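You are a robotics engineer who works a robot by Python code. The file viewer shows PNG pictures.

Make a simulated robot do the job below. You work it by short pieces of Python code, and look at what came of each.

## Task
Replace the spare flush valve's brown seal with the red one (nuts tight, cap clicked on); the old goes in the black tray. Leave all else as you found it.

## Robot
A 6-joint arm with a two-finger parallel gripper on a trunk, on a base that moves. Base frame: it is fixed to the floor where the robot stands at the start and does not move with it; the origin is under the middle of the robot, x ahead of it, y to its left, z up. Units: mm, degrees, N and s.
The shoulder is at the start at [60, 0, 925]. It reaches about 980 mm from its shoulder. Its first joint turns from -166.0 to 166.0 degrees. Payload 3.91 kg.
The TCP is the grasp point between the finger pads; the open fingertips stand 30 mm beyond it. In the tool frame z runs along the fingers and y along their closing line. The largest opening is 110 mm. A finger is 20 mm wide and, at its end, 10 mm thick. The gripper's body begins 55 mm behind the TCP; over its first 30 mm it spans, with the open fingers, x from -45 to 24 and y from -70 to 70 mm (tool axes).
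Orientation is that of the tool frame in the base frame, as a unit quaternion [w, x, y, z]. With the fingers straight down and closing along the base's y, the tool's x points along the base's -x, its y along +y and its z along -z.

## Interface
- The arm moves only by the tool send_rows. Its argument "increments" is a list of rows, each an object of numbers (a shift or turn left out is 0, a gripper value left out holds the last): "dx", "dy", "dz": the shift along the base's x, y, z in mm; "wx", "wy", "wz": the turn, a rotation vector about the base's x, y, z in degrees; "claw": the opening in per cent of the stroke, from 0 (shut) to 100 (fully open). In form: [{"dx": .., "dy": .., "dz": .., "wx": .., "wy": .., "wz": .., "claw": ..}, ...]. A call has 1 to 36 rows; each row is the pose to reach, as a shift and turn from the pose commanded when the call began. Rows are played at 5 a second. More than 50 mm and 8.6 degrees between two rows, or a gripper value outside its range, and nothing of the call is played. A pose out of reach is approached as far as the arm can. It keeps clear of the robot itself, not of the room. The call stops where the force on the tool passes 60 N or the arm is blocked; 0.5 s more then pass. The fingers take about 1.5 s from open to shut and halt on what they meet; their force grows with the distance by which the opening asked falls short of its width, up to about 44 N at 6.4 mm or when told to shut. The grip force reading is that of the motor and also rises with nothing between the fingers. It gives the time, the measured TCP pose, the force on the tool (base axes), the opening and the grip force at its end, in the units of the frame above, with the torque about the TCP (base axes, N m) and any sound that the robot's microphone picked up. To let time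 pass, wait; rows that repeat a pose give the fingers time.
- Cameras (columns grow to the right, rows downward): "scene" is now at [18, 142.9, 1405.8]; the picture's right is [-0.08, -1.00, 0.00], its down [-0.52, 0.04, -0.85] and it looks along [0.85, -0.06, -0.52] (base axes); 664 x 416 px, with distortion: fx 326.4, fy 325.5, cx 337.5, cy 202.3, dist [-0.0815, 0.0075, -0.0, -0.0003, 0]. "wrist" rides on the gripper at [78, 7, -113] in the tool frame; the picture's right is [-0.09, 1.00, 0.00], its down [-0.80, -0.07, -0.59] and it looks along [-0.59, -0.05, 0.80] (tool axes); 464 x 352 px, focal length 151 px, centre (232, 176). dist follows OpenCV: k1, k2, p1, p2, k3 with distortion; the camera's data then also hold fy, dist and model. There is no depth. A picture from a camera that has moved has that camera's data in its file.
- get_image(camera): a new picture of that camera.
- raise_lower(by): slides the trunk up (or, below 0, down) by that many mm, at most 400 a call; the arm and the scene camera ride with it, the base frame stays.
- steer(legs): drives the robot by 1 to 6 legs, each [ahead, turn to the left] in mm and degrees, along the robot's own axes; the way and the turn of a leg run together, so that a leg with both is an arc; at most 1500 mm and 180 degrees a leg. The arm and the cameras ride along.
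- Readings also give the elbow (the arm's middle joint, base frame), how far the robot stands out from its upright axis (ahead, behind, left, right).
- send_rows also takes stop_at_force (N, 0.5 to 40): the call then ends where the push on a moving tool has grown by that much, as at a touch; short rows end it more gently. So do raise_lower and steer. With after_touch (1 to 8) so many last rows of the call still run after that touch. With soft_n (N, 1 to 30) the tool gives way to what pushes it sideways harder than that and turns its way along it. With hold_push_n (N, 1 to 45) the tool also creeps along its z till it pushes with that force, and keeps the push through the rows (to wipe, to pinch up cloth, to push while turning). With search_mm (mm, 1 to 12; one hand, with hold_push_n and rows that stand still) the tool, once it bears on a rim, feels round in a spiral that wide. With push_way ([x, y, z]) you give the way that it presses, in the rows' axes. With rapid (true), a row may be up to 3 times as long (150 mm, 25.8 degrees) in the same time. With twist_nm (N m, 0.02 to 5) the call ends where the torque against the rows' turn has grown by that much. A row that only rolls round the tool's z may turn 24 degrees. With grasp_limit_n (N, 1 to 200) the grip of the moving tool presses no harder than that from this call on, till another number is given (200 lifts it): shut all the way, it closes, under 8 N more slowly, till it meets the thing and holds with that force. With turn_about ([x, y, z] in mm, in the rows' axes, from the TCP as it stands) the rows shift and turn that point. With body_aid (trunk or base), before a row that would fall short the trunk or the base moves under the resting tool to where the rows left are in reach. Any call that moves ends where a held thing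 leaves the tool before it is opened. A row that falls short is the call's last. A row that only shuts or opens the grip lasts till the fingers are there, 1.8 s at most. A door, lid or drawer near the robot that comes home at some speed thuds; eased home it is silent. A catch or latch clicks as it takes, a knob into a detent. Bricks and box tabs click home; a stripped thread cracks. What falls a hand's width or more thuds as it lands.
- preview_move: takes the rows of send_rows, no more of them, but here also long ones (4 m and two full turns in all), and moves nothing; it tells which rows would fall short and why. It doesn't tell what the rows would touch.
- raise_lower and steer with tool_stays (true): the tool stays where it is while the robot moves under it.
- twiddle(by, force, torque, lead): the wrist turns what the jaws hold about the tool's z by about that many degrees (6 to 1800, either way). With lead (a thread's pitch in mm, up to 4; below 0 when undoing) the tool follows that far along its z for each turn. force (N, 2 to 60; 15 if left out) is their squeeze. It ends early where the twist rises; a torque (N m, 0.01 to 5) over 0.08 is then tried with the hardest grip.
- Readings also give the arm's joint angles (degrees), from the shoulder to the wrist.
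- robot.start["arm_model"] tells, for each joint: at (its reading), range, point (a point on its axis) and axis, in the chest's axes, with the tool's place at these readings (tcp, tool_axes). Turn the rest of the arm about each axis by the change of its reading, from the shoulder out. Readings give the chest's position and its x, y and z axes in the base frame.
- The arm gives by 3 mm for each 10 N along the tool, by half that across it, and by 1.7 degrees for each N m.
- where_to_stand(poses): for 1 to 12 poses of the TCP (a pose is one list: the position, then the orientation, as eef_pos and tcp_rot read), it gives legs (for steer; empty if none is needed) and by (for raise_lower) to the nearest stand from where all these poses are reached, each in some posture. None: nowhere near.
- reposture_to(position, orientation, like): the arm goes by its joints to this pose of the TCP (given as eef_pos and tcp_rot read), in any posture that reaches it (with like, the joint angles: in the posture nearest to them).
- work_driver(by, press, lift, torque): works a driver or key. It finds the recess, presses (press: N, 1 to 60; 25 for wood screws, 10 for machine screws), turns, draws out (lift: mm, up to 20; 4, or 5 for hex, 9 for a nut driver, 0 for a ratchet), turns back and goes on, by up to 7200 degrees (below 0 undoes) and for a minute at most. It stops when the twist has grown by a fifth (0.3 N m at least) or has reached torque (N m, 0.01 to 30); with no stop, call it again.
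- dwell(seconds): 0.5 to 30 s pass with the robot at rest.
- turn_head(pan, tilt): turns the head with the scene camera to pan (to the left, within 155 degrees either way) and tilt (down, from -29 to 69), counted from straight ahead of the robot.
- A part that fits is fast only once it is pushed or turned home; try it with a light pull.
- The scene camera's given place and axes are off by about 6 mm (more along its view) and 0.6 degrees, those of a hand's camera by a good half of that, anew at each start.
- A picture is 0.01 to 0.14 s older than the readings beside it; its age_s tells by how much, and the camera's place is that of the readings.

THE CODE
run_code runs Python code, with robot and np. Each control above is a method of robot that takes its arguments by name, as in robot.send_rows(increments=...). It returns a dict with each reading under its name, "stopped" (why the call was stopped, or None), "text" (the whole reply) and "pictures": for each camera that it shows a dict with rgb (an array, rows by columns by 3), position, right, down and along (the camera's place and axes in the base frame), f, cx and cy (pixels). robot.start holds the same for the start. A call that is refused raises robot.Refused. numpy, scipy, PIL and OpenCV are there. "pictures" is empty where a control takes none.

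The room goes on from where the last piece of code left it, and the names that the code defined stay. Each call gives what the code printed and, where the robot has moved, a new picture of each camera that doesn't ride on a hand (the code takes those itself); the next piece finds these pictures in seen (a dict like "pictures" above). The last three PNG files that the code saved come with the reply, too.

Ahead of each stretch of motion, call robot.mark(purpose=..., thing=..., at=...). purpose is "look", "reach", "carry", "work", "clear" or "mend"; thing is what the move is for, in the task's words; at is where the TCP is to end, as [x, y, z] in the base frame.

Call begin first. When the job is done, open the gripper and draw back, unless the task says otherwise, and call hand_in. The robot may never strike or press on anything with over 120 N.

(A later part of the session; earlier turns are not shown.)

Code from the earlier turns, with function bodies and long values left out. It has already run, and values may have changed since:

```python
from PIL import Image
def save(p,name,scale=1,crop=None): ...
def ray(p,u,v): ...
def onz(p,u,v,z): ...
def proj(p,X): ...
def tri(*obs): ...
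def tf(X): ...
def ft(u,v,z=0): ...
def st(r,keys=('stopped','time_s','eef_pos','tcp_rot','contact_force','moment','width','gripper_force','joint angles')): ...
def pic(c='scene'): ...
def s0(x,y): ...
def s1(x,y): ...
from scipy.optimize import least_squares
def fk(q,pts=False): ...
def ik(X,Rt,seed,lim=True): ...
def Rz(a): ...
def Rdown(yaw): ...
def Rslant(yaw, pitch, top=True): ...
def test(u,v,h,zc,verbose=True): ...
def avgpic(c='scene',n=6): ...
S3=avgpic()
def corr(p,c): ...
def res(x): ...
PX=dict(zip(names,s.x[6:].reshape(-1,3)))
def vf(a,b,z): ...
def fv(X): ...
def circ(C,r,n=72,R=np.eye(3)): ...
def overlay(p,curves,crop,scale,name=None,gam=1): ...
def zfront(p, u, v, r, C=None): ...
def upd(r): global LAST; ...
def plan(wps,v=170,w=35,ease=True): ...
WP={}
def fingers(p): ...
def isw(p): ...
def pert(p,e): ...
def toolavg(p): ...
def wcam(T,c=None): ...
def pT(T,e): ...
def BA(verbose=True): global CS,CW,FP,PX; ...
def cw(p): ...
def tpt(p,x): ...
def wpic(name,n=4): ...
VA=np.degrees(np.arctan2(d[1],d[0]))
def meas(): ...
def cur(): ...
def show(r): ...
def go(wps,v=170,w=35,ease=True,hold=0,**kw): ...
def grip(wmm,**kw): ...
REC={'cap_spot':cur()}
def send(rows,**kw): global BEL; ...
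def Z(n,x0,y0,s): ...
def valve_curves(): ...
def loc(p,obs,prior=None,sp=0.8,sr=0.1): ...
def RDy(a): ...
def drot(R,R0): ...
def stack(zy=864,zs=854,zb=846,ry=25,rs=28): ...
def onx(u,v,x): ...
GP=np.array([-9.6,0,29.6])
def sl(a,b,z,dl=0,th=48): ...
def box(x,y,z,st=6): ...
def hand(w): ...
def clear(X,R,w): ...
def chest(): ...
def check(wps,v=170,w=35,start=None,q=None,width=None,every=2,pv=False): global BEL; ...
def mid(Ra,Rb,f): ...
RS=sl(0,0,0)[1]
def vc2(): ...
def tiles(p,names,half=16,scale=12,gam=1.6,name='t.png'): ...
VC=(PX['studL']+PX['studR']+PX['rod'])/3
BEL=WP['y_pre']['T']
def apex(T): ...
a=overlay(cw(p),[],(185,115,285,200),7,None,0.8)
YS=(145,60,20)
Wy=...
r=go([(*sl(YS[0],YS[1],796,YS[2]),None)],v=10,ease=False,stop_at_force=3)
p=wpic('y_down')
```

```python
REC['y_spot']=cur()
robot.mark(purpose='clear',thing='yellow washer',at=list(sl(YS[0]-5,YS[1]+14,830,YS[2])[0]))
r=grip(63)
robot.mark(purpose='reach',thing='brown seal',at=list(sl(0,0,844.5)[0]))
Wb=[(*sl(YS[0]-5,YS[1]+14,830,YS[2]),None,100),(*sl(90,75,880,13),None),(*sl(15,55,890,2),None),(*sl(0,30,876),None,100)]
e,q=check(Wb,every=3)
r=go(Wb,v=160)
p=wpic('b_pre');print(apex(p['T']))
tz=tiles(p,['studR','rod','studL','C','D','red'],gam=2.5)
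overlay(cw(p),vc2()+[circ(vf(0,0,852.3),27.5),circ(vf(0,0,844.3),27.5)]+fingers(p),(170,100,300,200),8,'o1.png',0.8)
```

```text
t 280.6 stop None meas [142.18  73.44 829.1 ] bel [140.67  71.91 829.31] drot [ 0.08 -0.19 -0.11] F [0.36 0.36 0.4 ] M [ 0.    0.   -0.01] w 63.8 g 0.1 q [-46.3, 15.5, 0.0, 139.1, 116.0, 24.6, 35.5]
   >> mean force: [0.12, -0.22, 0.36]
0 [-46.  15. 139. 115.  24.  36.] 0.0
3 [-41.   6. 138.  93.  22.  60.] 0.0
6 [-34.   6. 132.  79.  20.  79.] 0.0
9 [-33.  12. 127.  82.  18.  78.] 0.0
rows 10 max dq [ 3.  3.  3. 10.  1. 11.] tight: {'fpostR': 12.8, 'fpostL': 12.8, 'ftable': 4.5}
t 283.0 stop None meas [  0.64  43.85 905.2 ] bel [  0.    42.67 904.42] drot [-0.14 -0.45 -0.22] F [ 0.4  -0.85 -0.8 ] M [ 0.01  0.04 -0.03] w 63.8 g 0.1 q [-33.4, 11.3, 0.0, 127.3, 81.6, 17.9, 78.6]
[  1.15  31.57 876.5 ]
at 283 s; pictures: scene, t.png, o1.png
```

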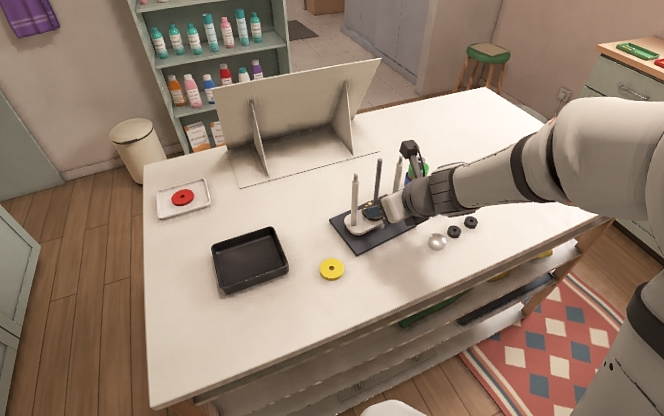

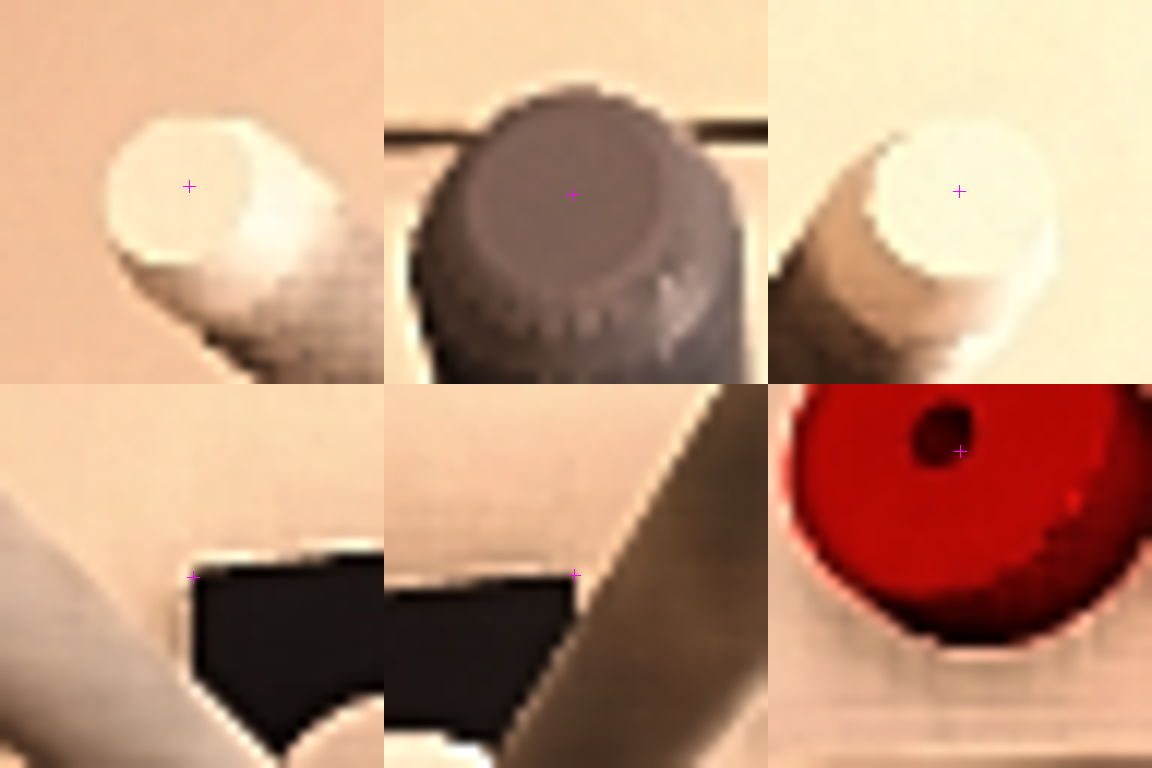

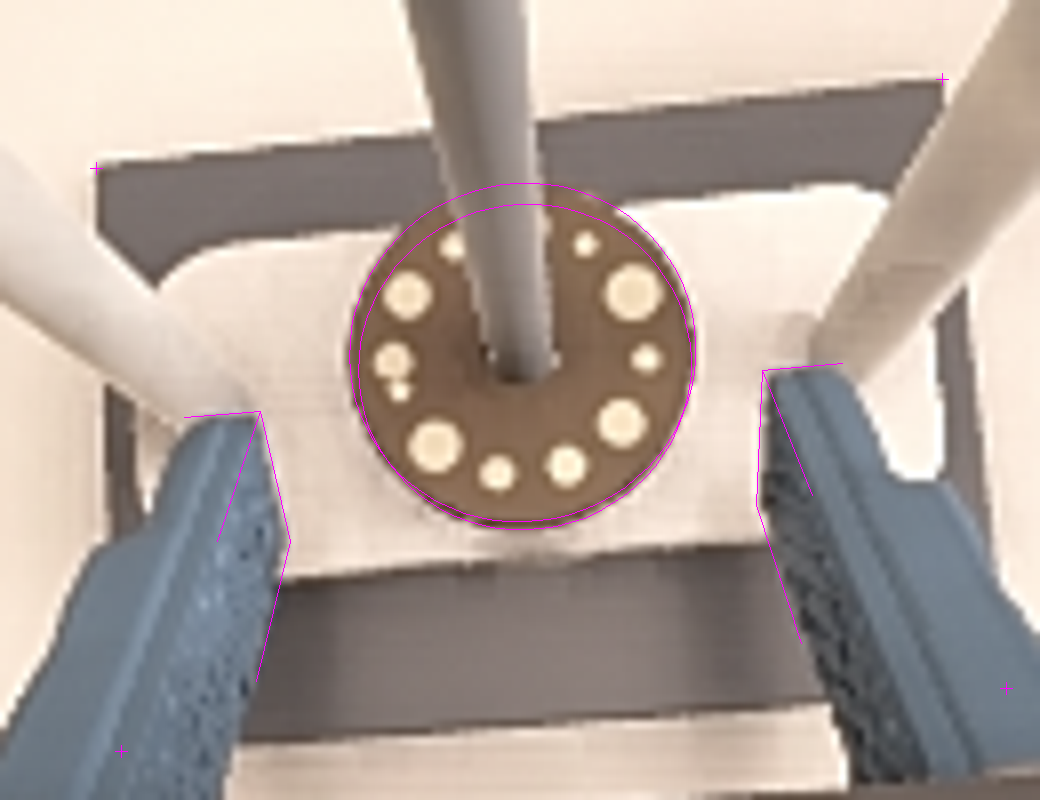

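```python
p=WP['b_pre']
T=loc(p,[(n,tz(n,*xy),.3) for n,xy in dict(studR=(178,191),rod=(564,189),studL=(959,197),C=(192,571),D=(575,573)).items()],sp=1,sr=.15);print(apex(T),drot(T[1],RS))
BEL=T
r=go([(*sl(0,24,869),59.8),(*sl(0,0,844.5),None)],v=25,ease=False,stop_at_force=6)
p=wpic('b_at');print(apex(p['T']))
a=overlay(cw(p),[circ(vf(0,0,852.3),27.5)],(185,115,285,200),7,None,0.8)
if not r['stopped']:
    robot.mark(purpose='carry',thing='brown seal',at=list(sl(283,-40,803,40)[0]))
    r=grip(0)
    p=wpic('b_held');REC['b_seat']=cur()
    b=overlay(cw(p),[],(185,115,285,200),7,None,0.8)
    Image.fromarray(np.hstack([a,b])).save('o1.png')
    if 52<r['width']<57:
        r=go([(*sl(0,0,1002),None)],v=25,ease=False,stop_at_force=10)
        p=wpic('b_up');print(apex(p['T']))
        overlay(cw(p),[[PX['rod']]],(185,115,285,200),9,'o2.png',0.8)
        S8=avgpic();save(S8,'s.png',7,(330,110,450,260))
```

```text
loc [  0.71  44.24 904.75] read [  0.97  44.31 904.89] cmd [  0.    42.67 904.42] res [-0.  -1.1 -0.   1.8  0.2 -1.1 -0.3  1.  -0.2  0.3]
[  0.9   31.57 876.33] [-0.   -0.46 -0.13]
t 285.2 stop None meas [ -0.13  11.08 871.8 ] bel [ -0.    12.67 872.92] drot [-0.1   0.22 -0.09] F [-0.2   0.25 -0.2 ] M [ 0.01 -0.02  0.  ] w 59.9 g 0.0 q [-35.4, 18.0, 0.0, 124.1, 95.4, 16.0, 65.5]
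[ -0.01  -0.82 843.41]
t 286.1 stop None meas [ -0.08  11.52 872.7 ] bel [ -0.    12.67 872.92] drot [-0.1   0.22 -0.09] F [-0.09  0.41  1.2 ] M [-0.03  0.02  0.02] w 54.9 g 43.6 q [-35.4, 17.9, 0.0, 124.1, 95.2, 16.1, 65.7]
   >> mean force: [0.17, 0.11, 0.44]
t 293.0 stop None meas [   0.04   10.97 1031.  ] bel [  -0.     12.67 1030.42] drot [-0.06  0.32 -0.13] F [-0.19 -0.11 -0.6 ] M [-0.02  0.01  0.01] w 54.9 g 44.5 q [-35.4, 4.9, 0.0, 112.6, 36.2, 27.8, 128.2]
[   0.11   -1.74 1002.94]
at 293 s; pictures: scene, o1.png, o2.png, s.png
```

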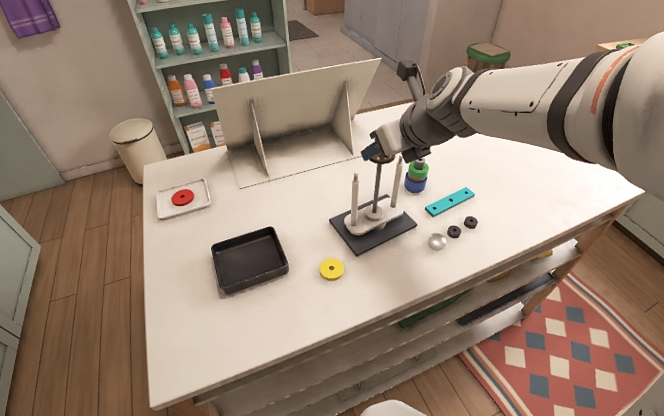

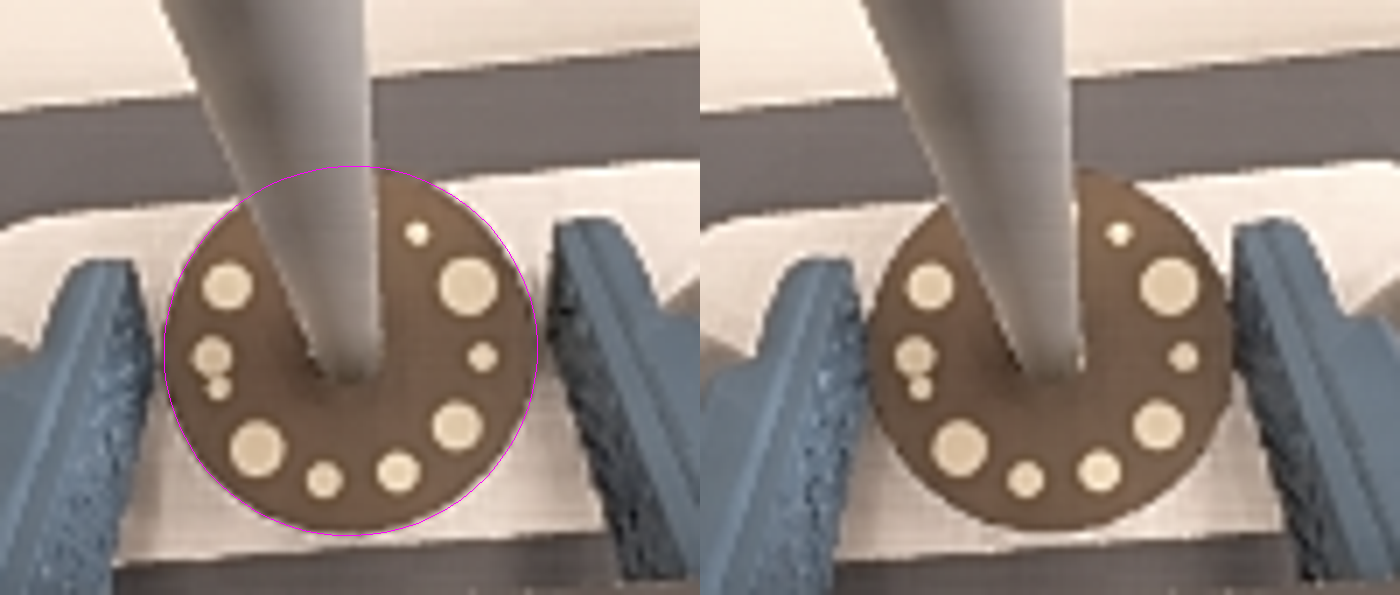

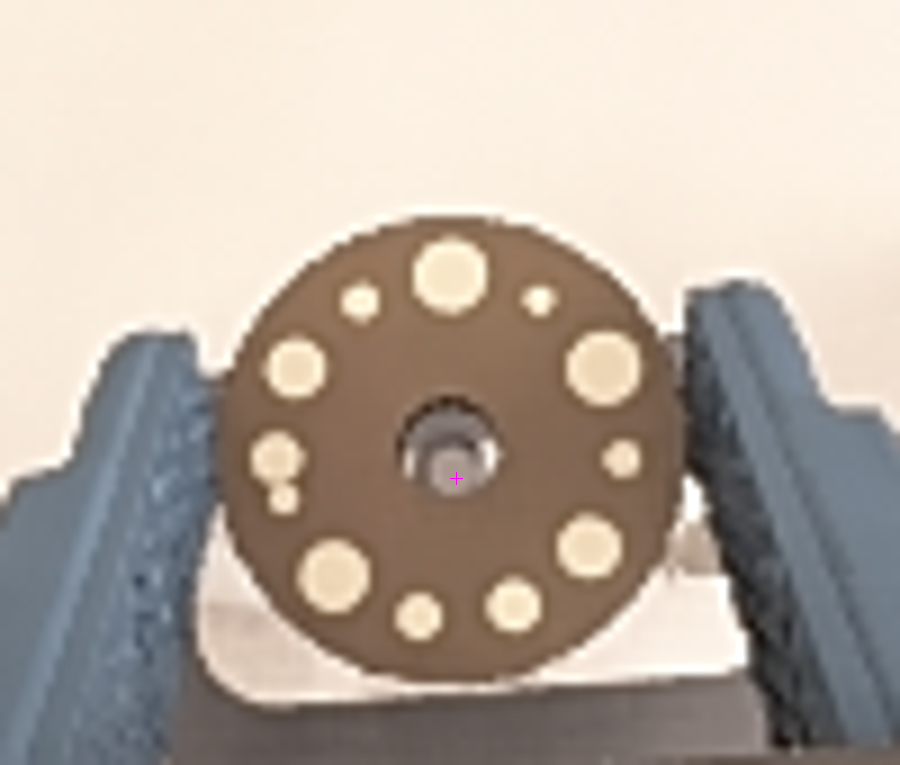

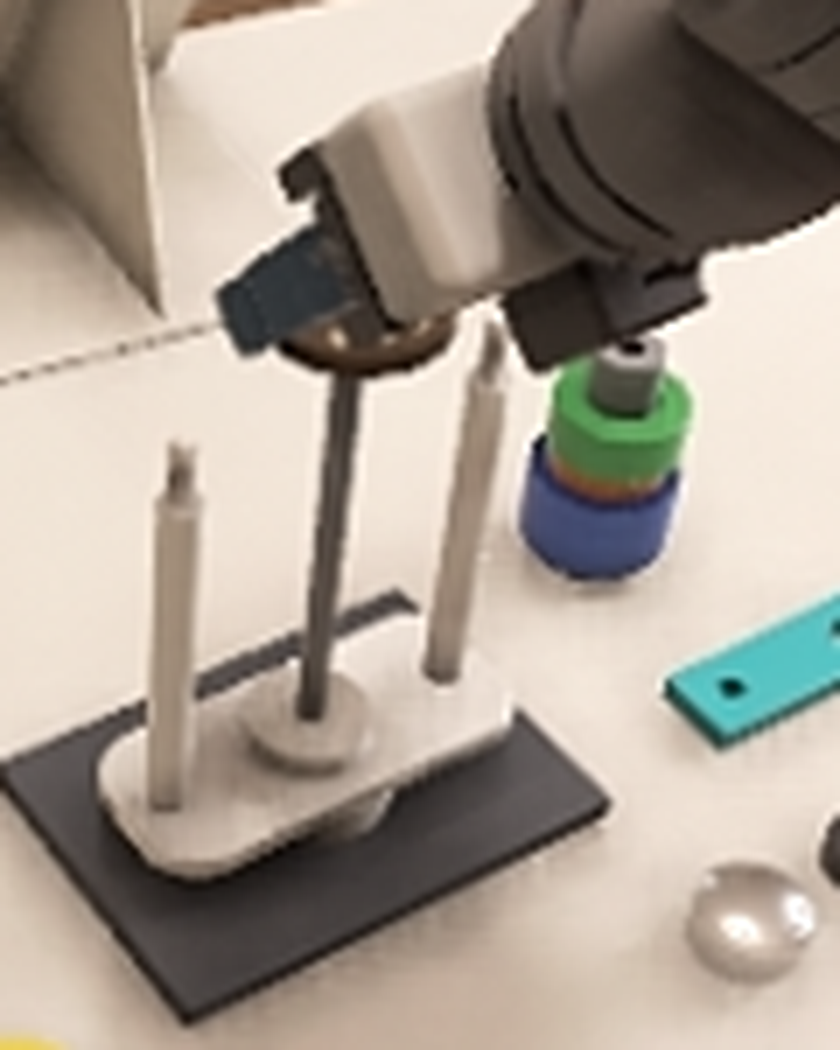

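```python
_clear0=clear
TRAYS={'bt':(283.5,-40,-5.5,64,52,71,59,833)}
def clear(X,R,w):
    out=_clear0(X,R,w)
    for nm,H in zip(('f','b'),hand(w)):
        P=(X+H@R.T-VC)@Rz(VA)
        for n,(a,b,yw,ia,ib,oa,ob,zt) in TRAYS.items():
            Q=(P-[a,b,0])@Rz(yw);x,y=np.abs(Q[:,0]),np.abs(Q[:,1])
            dr=np.maximum(np.minimum(ia-x,ib-y),np.maximum(x-oa,y-ob));dz=Q[:,2]-zt
            out[nm+n]=np.min(np.where((dr>0)&(dz>0),np.hypot(dr,dz),np.maximum(dr,dz)))
    return out
BT=(286,-45,32)
Wt=[(*sl(20,10,1014,3),None),(*sl(180,-10,985,22),None),(*sl(BT[0],BT[1],900,BT[2]),None),(*sl(BT[0],BT[1],850,BT[2]),None)]
e,q=check(Wt,every=3,pv=True)
e,q=check([(*sl(BT[0],BT[1],802,BT[2]),None)],start=e,q=q,width=63,v=50)
r=go(Wt,v=170)
p=wpic('b_over')
tr=lambda a,b,z: np.array([vf(*(Rz(-5.5)@[x*a,y*b,0]+[283.5,-40,0])[:2],z) for x,y in[(1,1),(1,-1),(-1,-1),(-1,1),(1,1)]])
overlay(cw(p),[tr(71,59,833),tr(64,52,833),circ(vf(BT[0],BT[1],803),28)],(100,40,360,210),5,'o1.png',0.6)
```

```text
0 [-36.   4. 113.  37.  29. 127.] 0.0
3 [-44.   2. 116.  40.  29. 122.] 0.0
6 [-55.   5. 117.  46.  27. 115.] 0.0
9 [-63.  14. 116.  60.  21. 100.] 0.0
12 [-64.  21. 119.  83.  18.  76.] 0.0
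rows 13 max dq [ 4.  3.  1. 10.  2. 11.] tight: {'frod': 19.9, 'fpostR': 18.7, 'fpostL': 29.9, 'fbt': 29.3}
every row is in reach
0 [-64.  21. 119.  84.  18.  74.] 0.0
2 [-64.  23. 119.  92.  18.  67.] 0.0
4 [-64.  25. 120. 100.  19.  58.] 0.0
6 [-64.  26. 120. 104.  19.  54.] 0.0
rows 7 max dq [0. 1. 0. 4. 0. 4.] tight: {'ftable': 1.4, 'fbt': 5.0, 'bbt': 3.4}
t 296.1 stop None meas [278.43 -35.87 879.2 ] bel [279.28 -34.25 878.42] drot [-0.09  0.22  0.08] F [ 0.14 -0.33  0.  ] M [ 0.01 -0.02 -0.01] w 54.9 g 44.2 q [-64.2, 20.8, 0.0, 118.2, 82.6, 18.3, 76.1]
at 296 s; pictures: scene, o1.png
```

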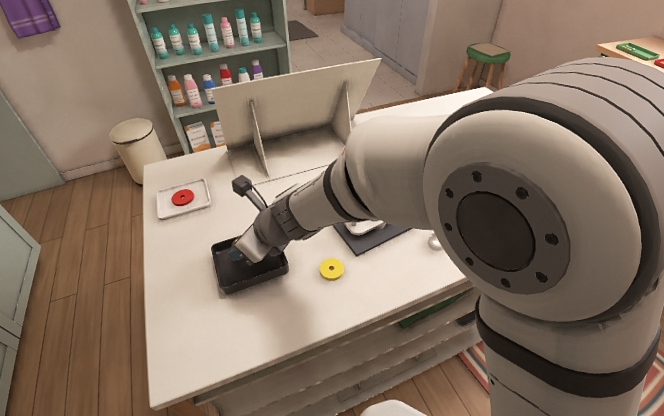

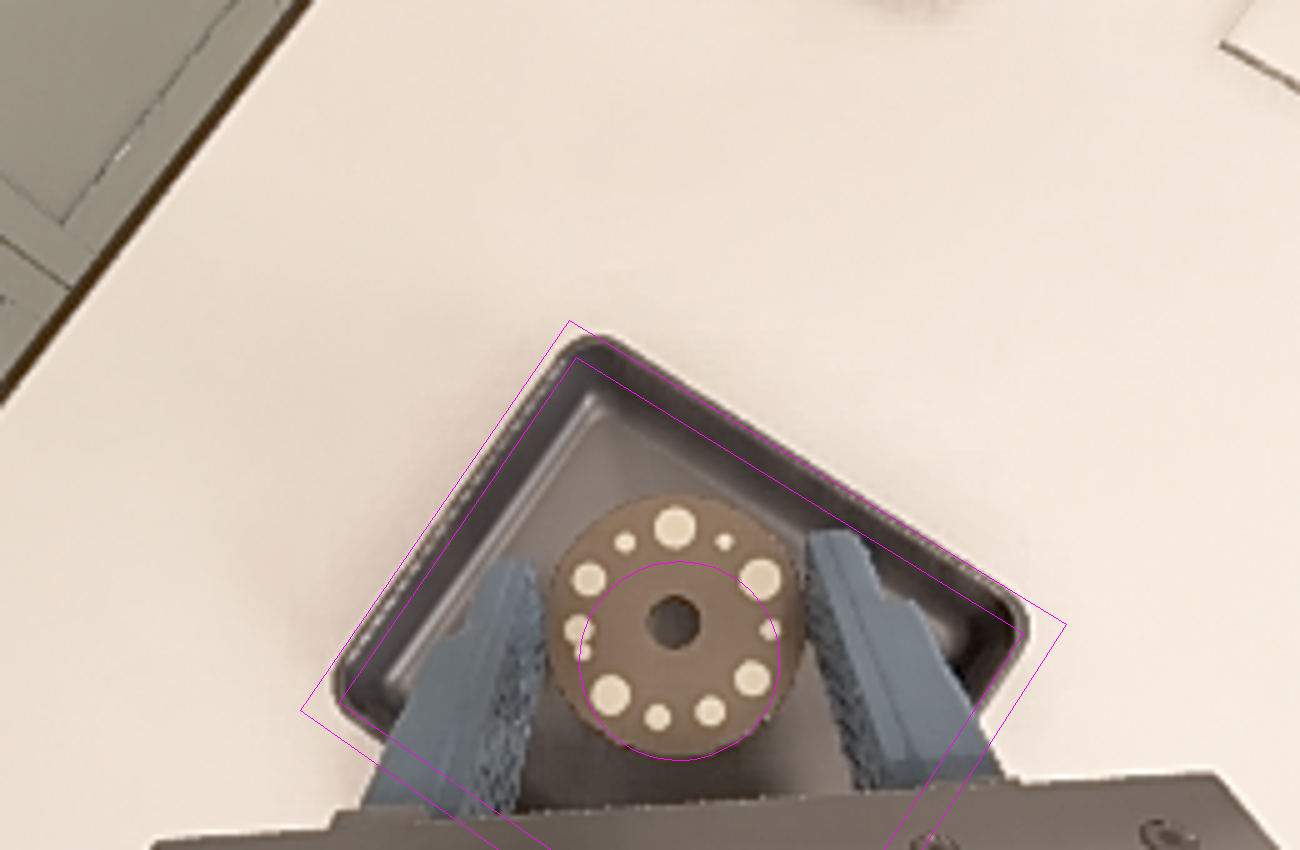

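```python
r=go([(*sl(BT[0]-1,BT[1]+2,812,BT[2]),None,25),(*sl(BT[0]-1,BT[1]+2,797,BT[2]),None,10)],ease=False,stop_at_force=3)
p=wpic('b_down');print(apex(p['T']),apex(BEL))
overlay(cw(p),[tr(71,59,833),tr(64,52,833)],(100,40,360,210),5,'o1.png',0.6)
save(avgpic(),'s.png',7,(195,185,335,305))
```

```text
t 299.3 stop stopped in row 14: the force on the tool changed by as much as was asked; the commanded pose now lies on the row's line, as far along as the tool got meas [277.41 -34.14 833.7 ] bel [278.29 -32.25 833.39] drot [-0.14  0.16  0.27] F [-0.05 -0.08  1.3 ] M [-0.01 -0.04  0.01] w 54.9 g 44.3 q [-64.1, 25.3, 0.0, 120.2, 102.4, 18.7, 55.1]
   >> stopped in row 14: the force on the tool changed by as much as was asked; the commanded pose now lies on the row's line, as far along as the tool got
[284.84 -44.06 804.99] [285.   -43.   804.97]
at 299 s; pictures: scene, o1.png, s.png
```

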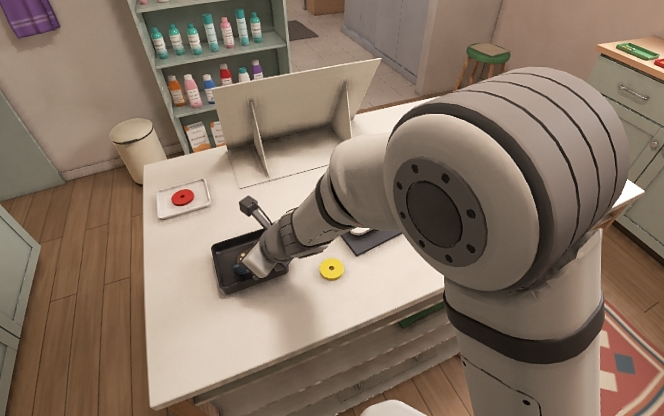

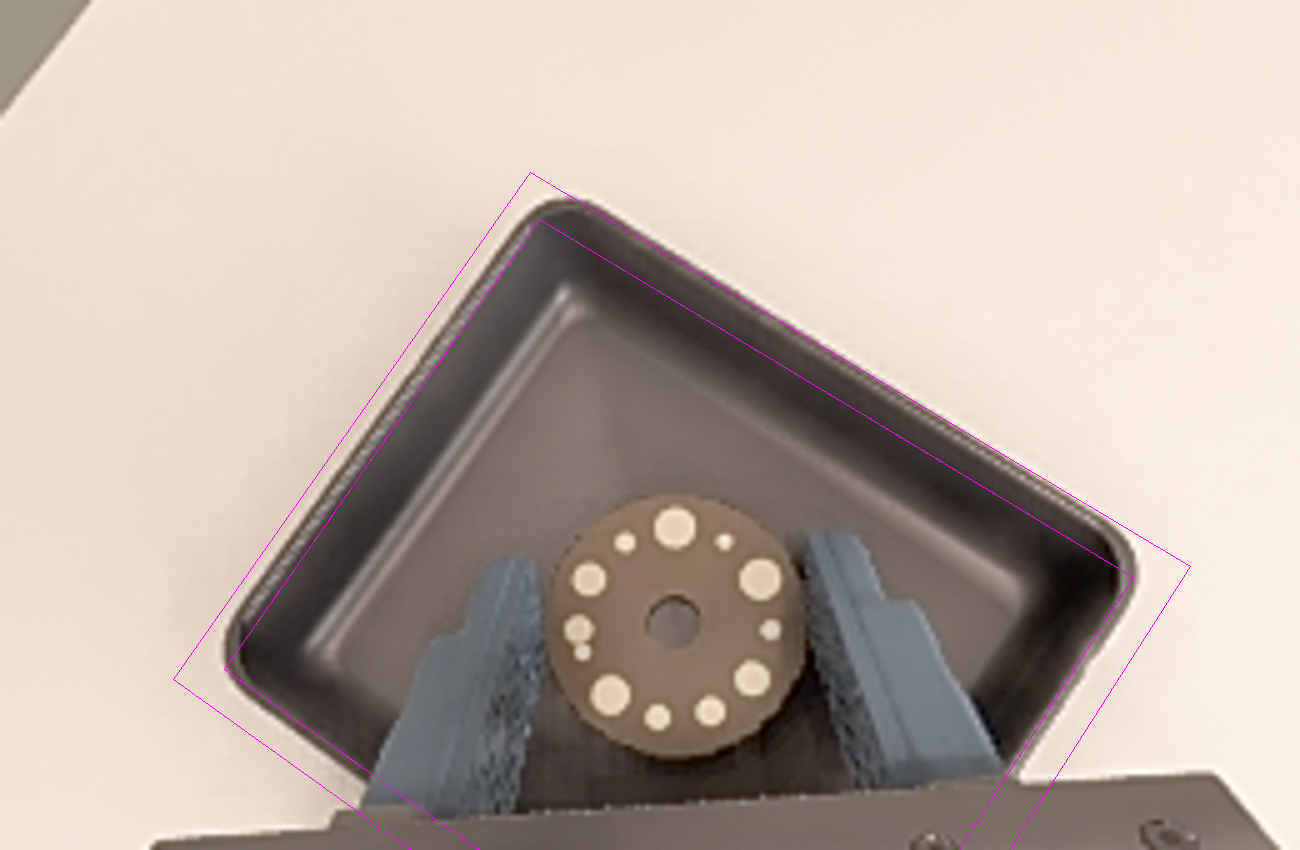

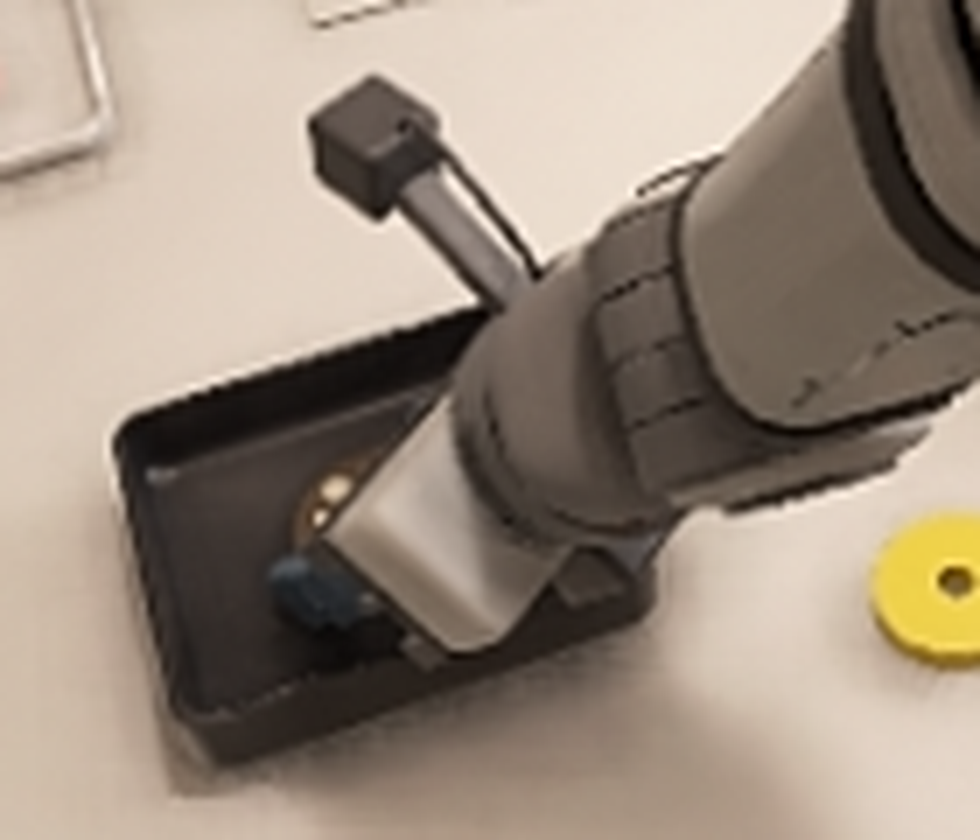

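```python
print([fv(onz(cw(S3),*q,813)).round() for q in[(156,192.5),(206.5,178),(211.5,205),(157.5,219.5)]])
TRAYS['wt']=(367,-315,-6,57,46,64,53,814)
RP=fv(PX['red']);DL=32
def back(d,dl=DL): return -d*np.sin(np.radians(dl)),d*np.cos(np.radians(dl))
Wr=[(*sl(BT[0]-1,BT[1]+2,855,BT[2]),None,110),(*sl(300,-100,885,DL),66),(*sl(345,-265,880,DL),None),(*sl(RP[0]+back(8)[0],RP[1]+back(8)[1],835,DL),None,110)]
e,q=check(Wr,every=3,pv=True,width=62)
e,q=check([(*sl(RP[0],RP[1],804,DL),None)],start=e,q=q,width=66,v=50)
robot.mark(purpose='clear',thing='brown seal',at=list(Wr[0][0]))
r=grip(62)
robot.mark(purpose='reach',thing='red seal',at=list(sl(RP[0],RP[1],804,DL)[0]))
r=go(Wr,v=170)
p=wpic('r_pre');print(apex(p['T']))
overlay(cw(p),[[PX['red']],circ(PX['red'],27.5)]+fingers(p),(150,80,320,210),7,'o1.png',0.9)
```

```text
[array([ 426., -366.,  813.]), array([ 295., -354.,  813.]), array([ 311., -245.,  813.]), array([ 438., -264.,  813.])]
0 [-64.  25. 120. 101.  19.  57.] 0.0
3 [-64.  21. 115.  75.  19.  85.] 0.0
6 [-66.  30.  97.  51.  22. 111.] 0.0
9 [-68.  42.  74.  36.  28. 129.] 0.0
12 [-69.  54.  58.  30.  32. 136.] 0.0
14 [-69.  57.  53.  29.  33. 138.] 0.0
rows 15 max dq [ 1.  5.  8. 11.  3. 12.] tight: {'ftable': 9.6, 'fbt': 8.5, 'fwt': 24.3, 'bbt': 10.8}
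every row is in reach
0 [-69.  58.  53.  29.  33. 138.] 0.0
2 [-69.  60.  52.  29.  32. 137.] 0.0
4 [-69.  61.  51.  30.  32. 137.] 0.0
rows 5 max dq [0. 1. 1. 0. 0. 0.] tight: {'ftable': 3.4, 'fwt': 8.4, 'bwt': 26.1}
t 300.1 stop None meas [277.41 -34.14 833.7 ] bel [278.29 -32.25 833.39] drot [-0.2   0.08  0.01] F [0.88 0.26 1.1 ] M [-0.    0.01 -0.02] w 61.7 g 0.0 q [-64.1, 25.4, 0.0, 120.2, 102.4, 18.8, 55.1]
   >> mean force: [-0.52, 0.36, 0.74]
t 303.6 stop None meas [ 356.33 -299.15  863.6 ] bel [ 356.73 -297.42  863.42] drot [-0.14  0.22  0.14] F [ 0.53 -0.1   0.  ] M [-0.03  0.01  0.01] w 65.6 g 0.1 q [-68.8, 57.6, 0.0, 52.4, 28.4, 33.6, 137.8]
[ 362.73 -309.19  835.21]
at 304 s; pictures: scene, o1.png
```

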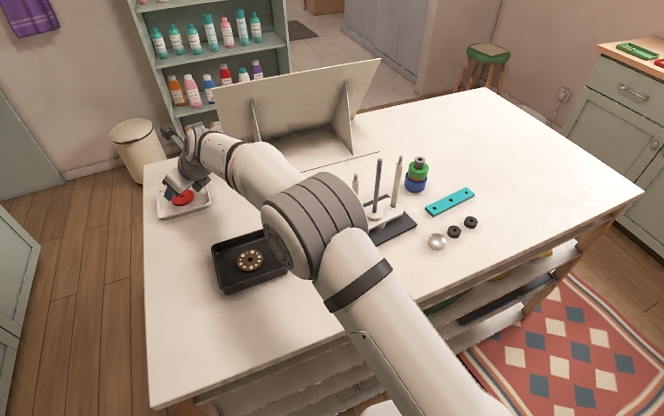

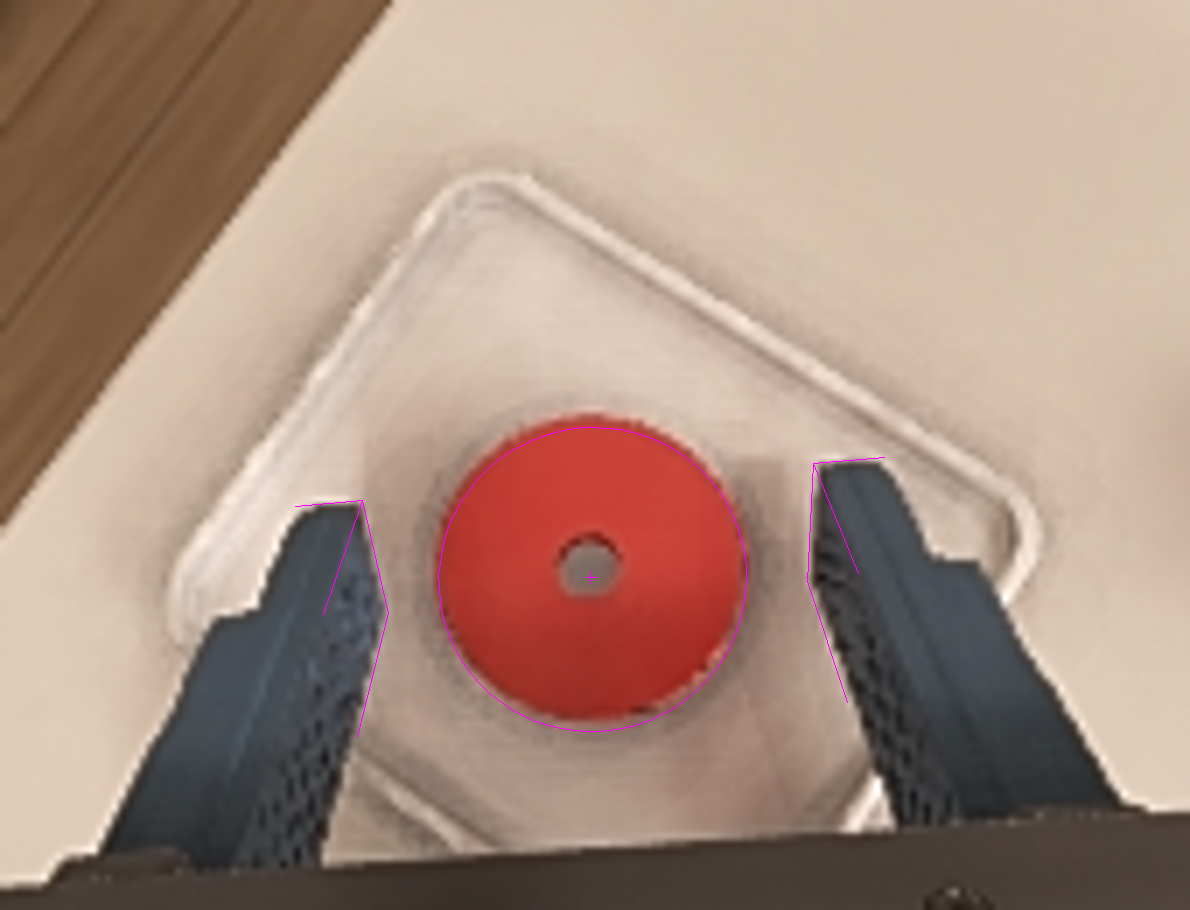

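```python
from scipy import ndimage as ndi
def fitdisc(p,kind,c0,r0,n=60,skip=None):
    """subpixel outline of a coloured disc round pixel c0; returns edge pixels"""
    im=np.asarray(p['rgb'],float)
    f={'red':(im[...,0]-im[...,1])/(im.sum(2)+30),'yellow':(im[...,1]-im[...,2])/(im.sum(2)+30)}[kind]
    pts=[]
    for t in np.linspace(0,2*np.pi,n,endpoint=False):
        rr=np.linspace(r0-3,r0+3,61);v=ndi.map_coordinates(f,[c0[1]+rr*np.sin(t)-.5,c0[0]+rr*np.cos(t)-.5],order=1)
        h=(v[:8].mean()+v[-8:].mean())/2;k=np.where((v[:-1]-h)*(v[1:]-h)<=0)[0]
        if len(k)==1 and abs(v[:8].mean()-v[-8:].mean())>.06:
            k=k[0];r_=rr[k]+(h-v[k])/(v[k+1]-v[k])*.1;pts.append((c0[0]+r_*np.cos(t),c0[1]+r_*np.sin(t)))
    return np.array(pts)
def fitcirc(P):
    s=least_squares(lambda x:np.hypot(P[:,0]-x[0],P[:,1]-x[1])-x[2],[*P[:,:2].mean(0),P[:,:2].std()],loss='soft_l1',f_scale=.2);return s.x,np.std(s.fun)
p=WP['r_pre'];c=cw(p)
E=fitdisc(p,'red',(150+590/7,80+568/7),22);P=np.array([fv(onz(c,u,v,811)) for u,v in E]);x,sd=fitcirc(P);print(len(E),x,sd)
print(fv(onz(c,150+590/7,80+566/7,811.5)))
RP=np.array([x[0],x[1]])
BEL=(0.5*(p['T'][0]+BEL[0]),p['T'][1]);off=fv(BEL[0])-fv(p['T'][0]);RP=RP+off[:2]
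r=go([(*sl(RP[0],RP[1],820,DL),62,25),(*sl(RP[0],RP[1],809,DL),None,25),(*sl(RP[0],RP[1],799,DL),None,8)],ease=False,stop_at_force=2.5)
p=wpic('r_at');print(apex(p['T']),apex(BEL))
overlay(cw(p),fingers(p),(185,115,285,200),9,'o1.png',0.9)
```

```text
60 [ 368.98 -316.51   27.53] 0.16719752462201073
[ 368.9  -316.68  811.5 ]
t 306.4 stop stopped in row 11: the force on the tool changed by as much as was asked; the commanded pose now lies on the row's line, as far along as the tool got meas [ 363.56 -305.64  834.  ] bel [ 362.59 -305.28  833.87] drot [-0.05  0.21 -0.28] F [ 0.42 -0.63  0.8 ] M [-0.01 -0.07  0.  ] w 61.8 g 0.0 q [-69.4, 61.0, 0.0, 50.4, 28.5, 32.0, 138.1]
   >> stopped in row 11: the force on the tool changed by as much as was asked; the commanded pose now lies on the row's line, as far along as the tool got
[ 370.49 -316.3   805.48] [ 369.3  -316.02  805.45]
at 306 s; pictures: scene, o1.png
```

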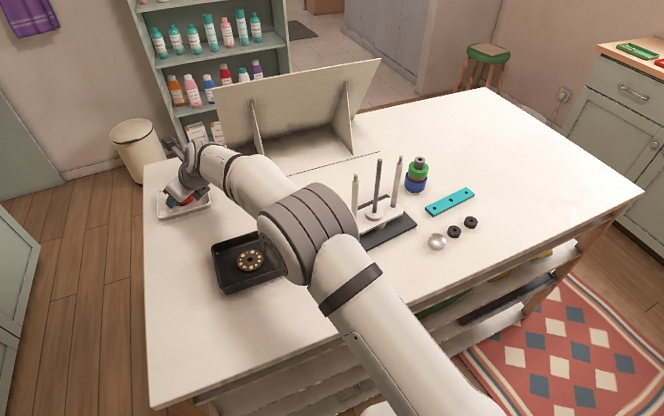

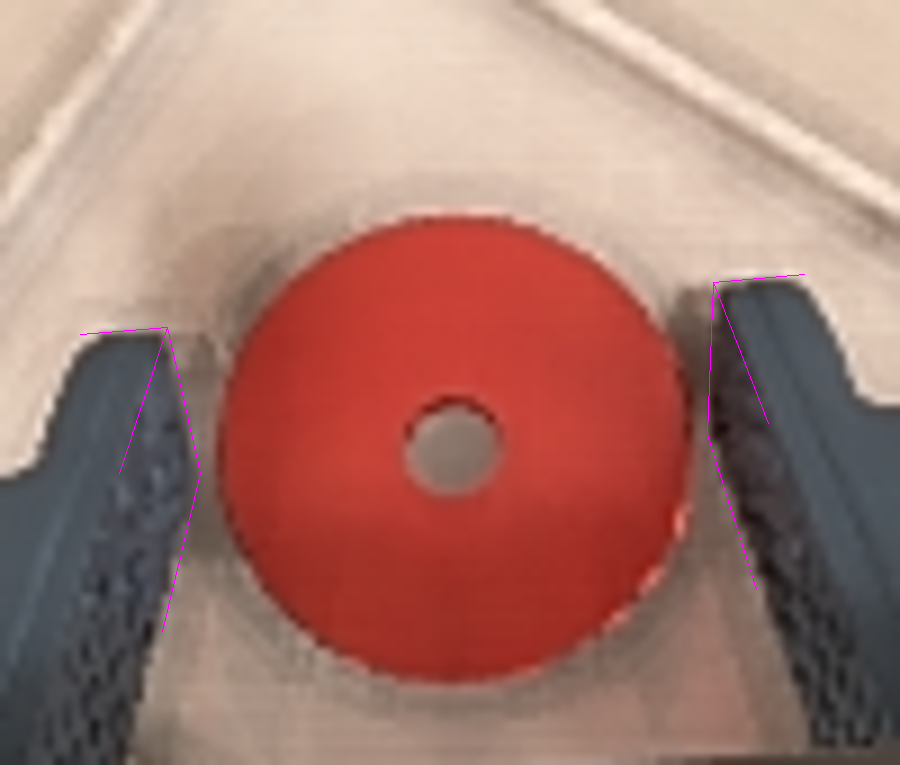

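```python
robot.mark(purpose='carry',thing='red seal',at=list(sl(0,0,844.5)[0]))
r=grip(0)
p=wpic('r_held')
A=apex(BEL)
Wc=[(*sl(A[0],A[1],830,DL),None,70),(*sl(330,-220,915,DL),None),(*sl(190,-60,1000,22),None),(*sl(40,0,1022,3),None),(*sl(0,0,1015),None,100),(*sl(0,0,999),None,50)]
e,q=check(Wc,every=0,pv=True)
if 52<r['width']<57:
    r=go(Wc,v=180)
    p=wpic('r_over');print(apex(p['T']))
    a=overlay(cw(WP['b_up']),[],(215,145,255,185),17,None,0.8);b=overlay(cw(p),[[PX['rod']]],(215,145,255,185),17,None,0.8)
    Image.fromarray(np.hstack([a,b])).save('o1.png')
    overlay(cw(p),vc2(),(150,100,320,210),7,'o2.png',0.9)
```

```text
t 307.4 stop None meas [ 363.64 -305.69  834.1 ] bel [ 362.59 -305.28  833.87] drot [-0.23  0.06 -0.44] F [-0.78 -0.09  0.  ] M [-0.02 -0.02 -0.01] w 54.2 g 43.7 q [-69.4, 61.0, 0.0, 50.4, 28.6, 32.0, 138.1]
   >> mean force: [0.09, -0.03, 0.92]
rows 23 max dq [3. 6. 9. 2. 2. 3.] tight: {'frod': 23.4, 'fpostR': 20.3, 'fpostL': 20.3, 'ftable': 8.3, 'fwt': 13.2, 'bwt': 29.8}
every row is in reach
t 312.2 stop None meas [   0.83   12.73 1026.7 ] bel [   0.     12.67 1027.42] drot [ 0.22  0.01 -0.05] F [-0.89  0.46  0.3 ] M [0.   0.02 0.02] w 54.2 g 43.6 q [-35.4, 5.1, 0.0, 112.9, 36.7, 27.9, 127.6]
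[  0.74  -0.18 997.9 ]
at 312 s; pictures: scene, o1.png, o2.png
```

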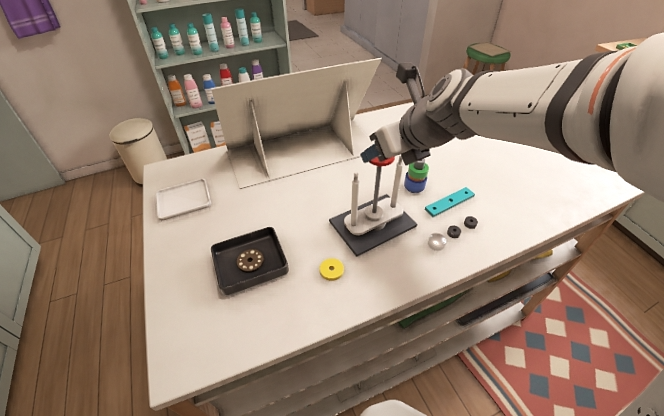

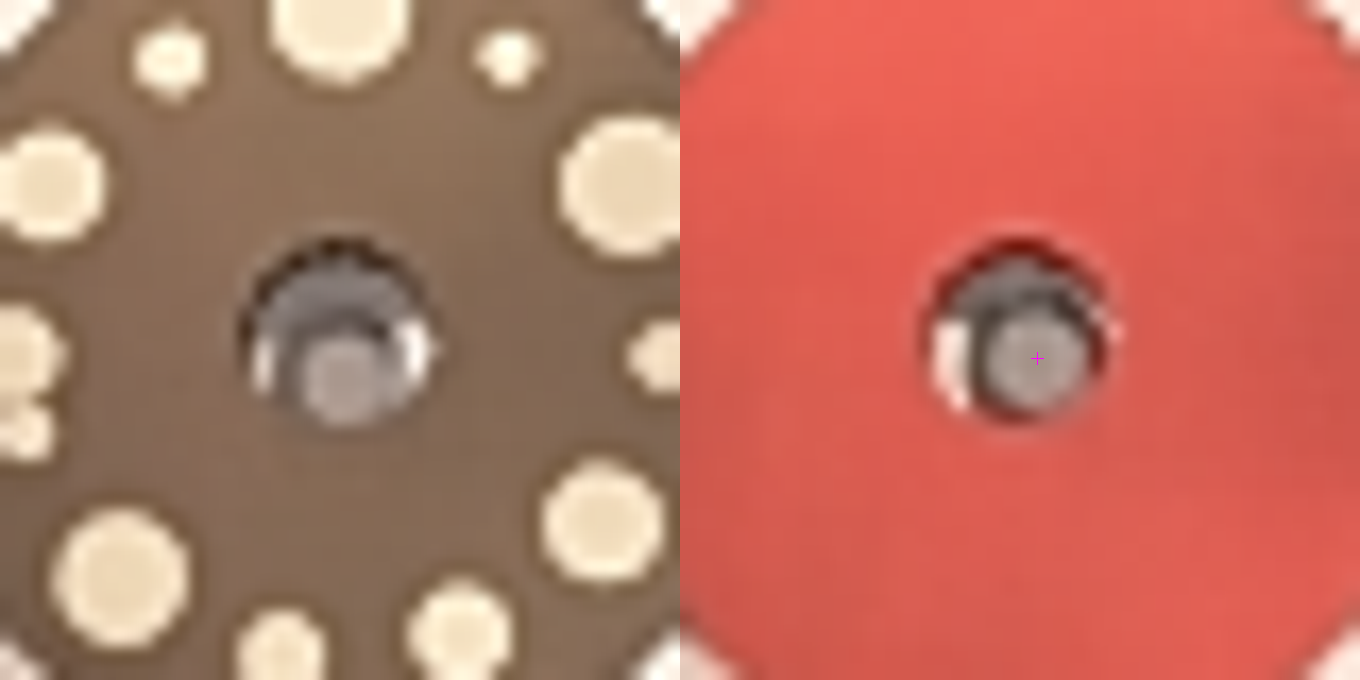

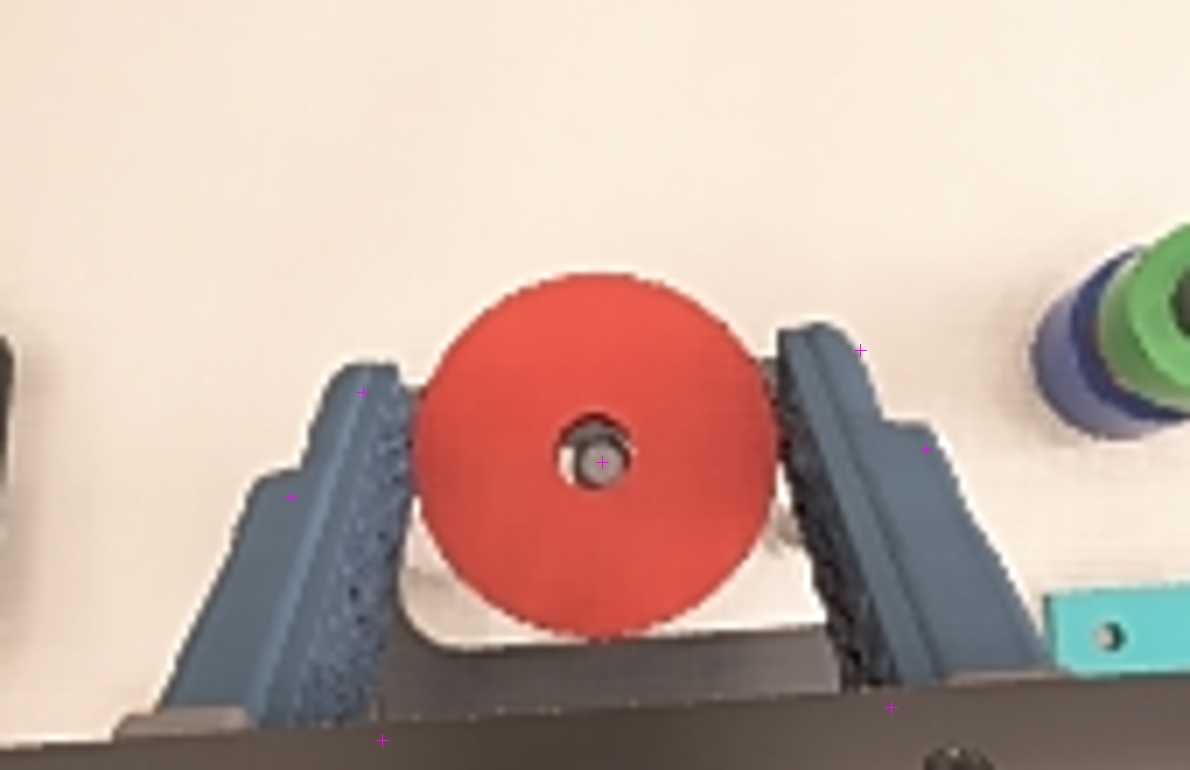

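```python
p=WP['r_over'];c=cw(p);za=apex(p['T'])[2]
hole=fv(onz(c,215+341/17,145+331/17,za+7.5));rod=fv(onz(c,215+357/17,145+358/17,992.5))
E=fitdisc(p,'red',(235.1,164.6),26);P=np.array([fv(onz(c,u,v,za+6)) for u,v in E]);x,sd=fitcirc(P)
print(hole,rod,x,sd)
d=rod[:2]-(hole[:2]+x[:2])/2;print(d)
A=apex(BEL);tgt=A[:2]+d
r=go([(*sl(tgt[0],tgt[1],996.5),None,8),(*sl(tgt[0],tgt[1],985),None,12),(*sl(tgt[0],tgt[1],960),None,25)],ease=False,stop_at_force=4)
p=wpic('r_in');overlay(cw(p),vc2(),(150,80,320,210),7,'o2.png',0.9)
```

```text
[   0.52    0.11 1005.4 ] [ -0.04  -0.15 992.5 ] [ 0.78  0.02 27.38] 0.2970497475107167
[-0.69 -0.21]
t 315.0 stop None meas [ -0.47  12.02 989.7 ] bel [ -0.69  12.46 988.42] drot [0.09 0.1  0.07] F [0.16 0.25 0.1 ] M [ 0.01 -0.01 -0.02] w 54.2 g 43.5 q [-35.3, 7.5, 0.0, 116.4, 44.9, 23.4, 118.4]
at 315 s; pictures: scene, o2.png
```

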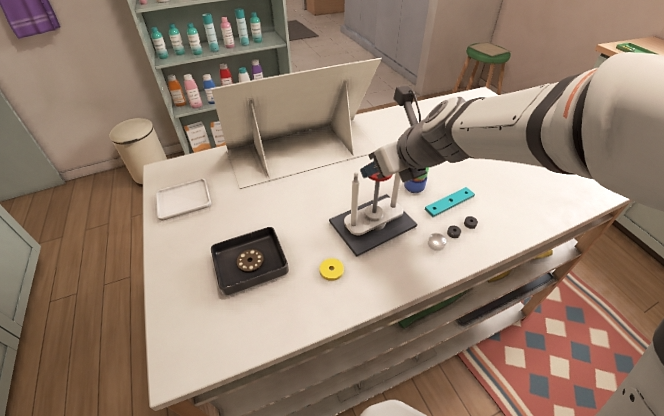

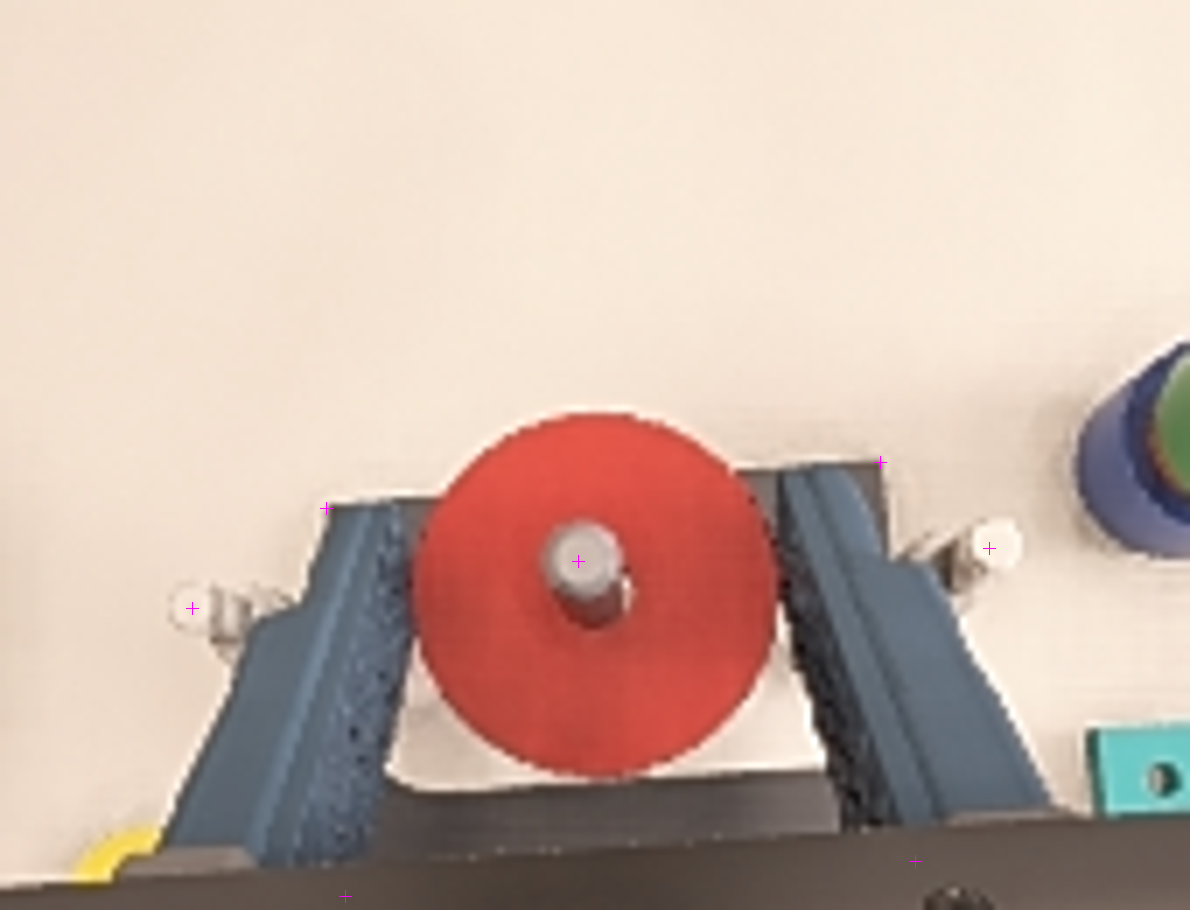

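```python
r=go([(*sl(-0.3,0,852),None,25),(*sl(-0.3,0,838),None,10)],ease=False,stop_at_force=4)
p=wpic('r_down');print(apex(p['T']),apex(BEL));overlay(cw(p),vc2()+[circ(vf(0,0,852.3),27.5)],(150,80,320,210),7,'o2.png',0.9)
```

```text
t 321.1 stop stopped in row 28: the force on the tool changed by as much as was asked; the commanded pose now lies on the row's line, as far along as the tool got meas [ -0.11  12.38 873.6 ] bel [ -0.3   12.67 873.43] drot [ 0.08  0.06 -0.03] F [0.18 1.19 0.8 ] M [-0.04 -0.04  0.03] w 54.2 g 43.5 q [-35.3, 17.9, 0.0, 123.9, 93.0, 16.3, 67.8]
   >> stopped in row 28: the force on the tool changed by as much as was asked; the commanded pose now lies on the row's line, as far along as the tool got
[ -0.26   0.33 845.  ] [ -0.3   -0.   845.01]
at 321 s; pictures: scene, o2.png
```

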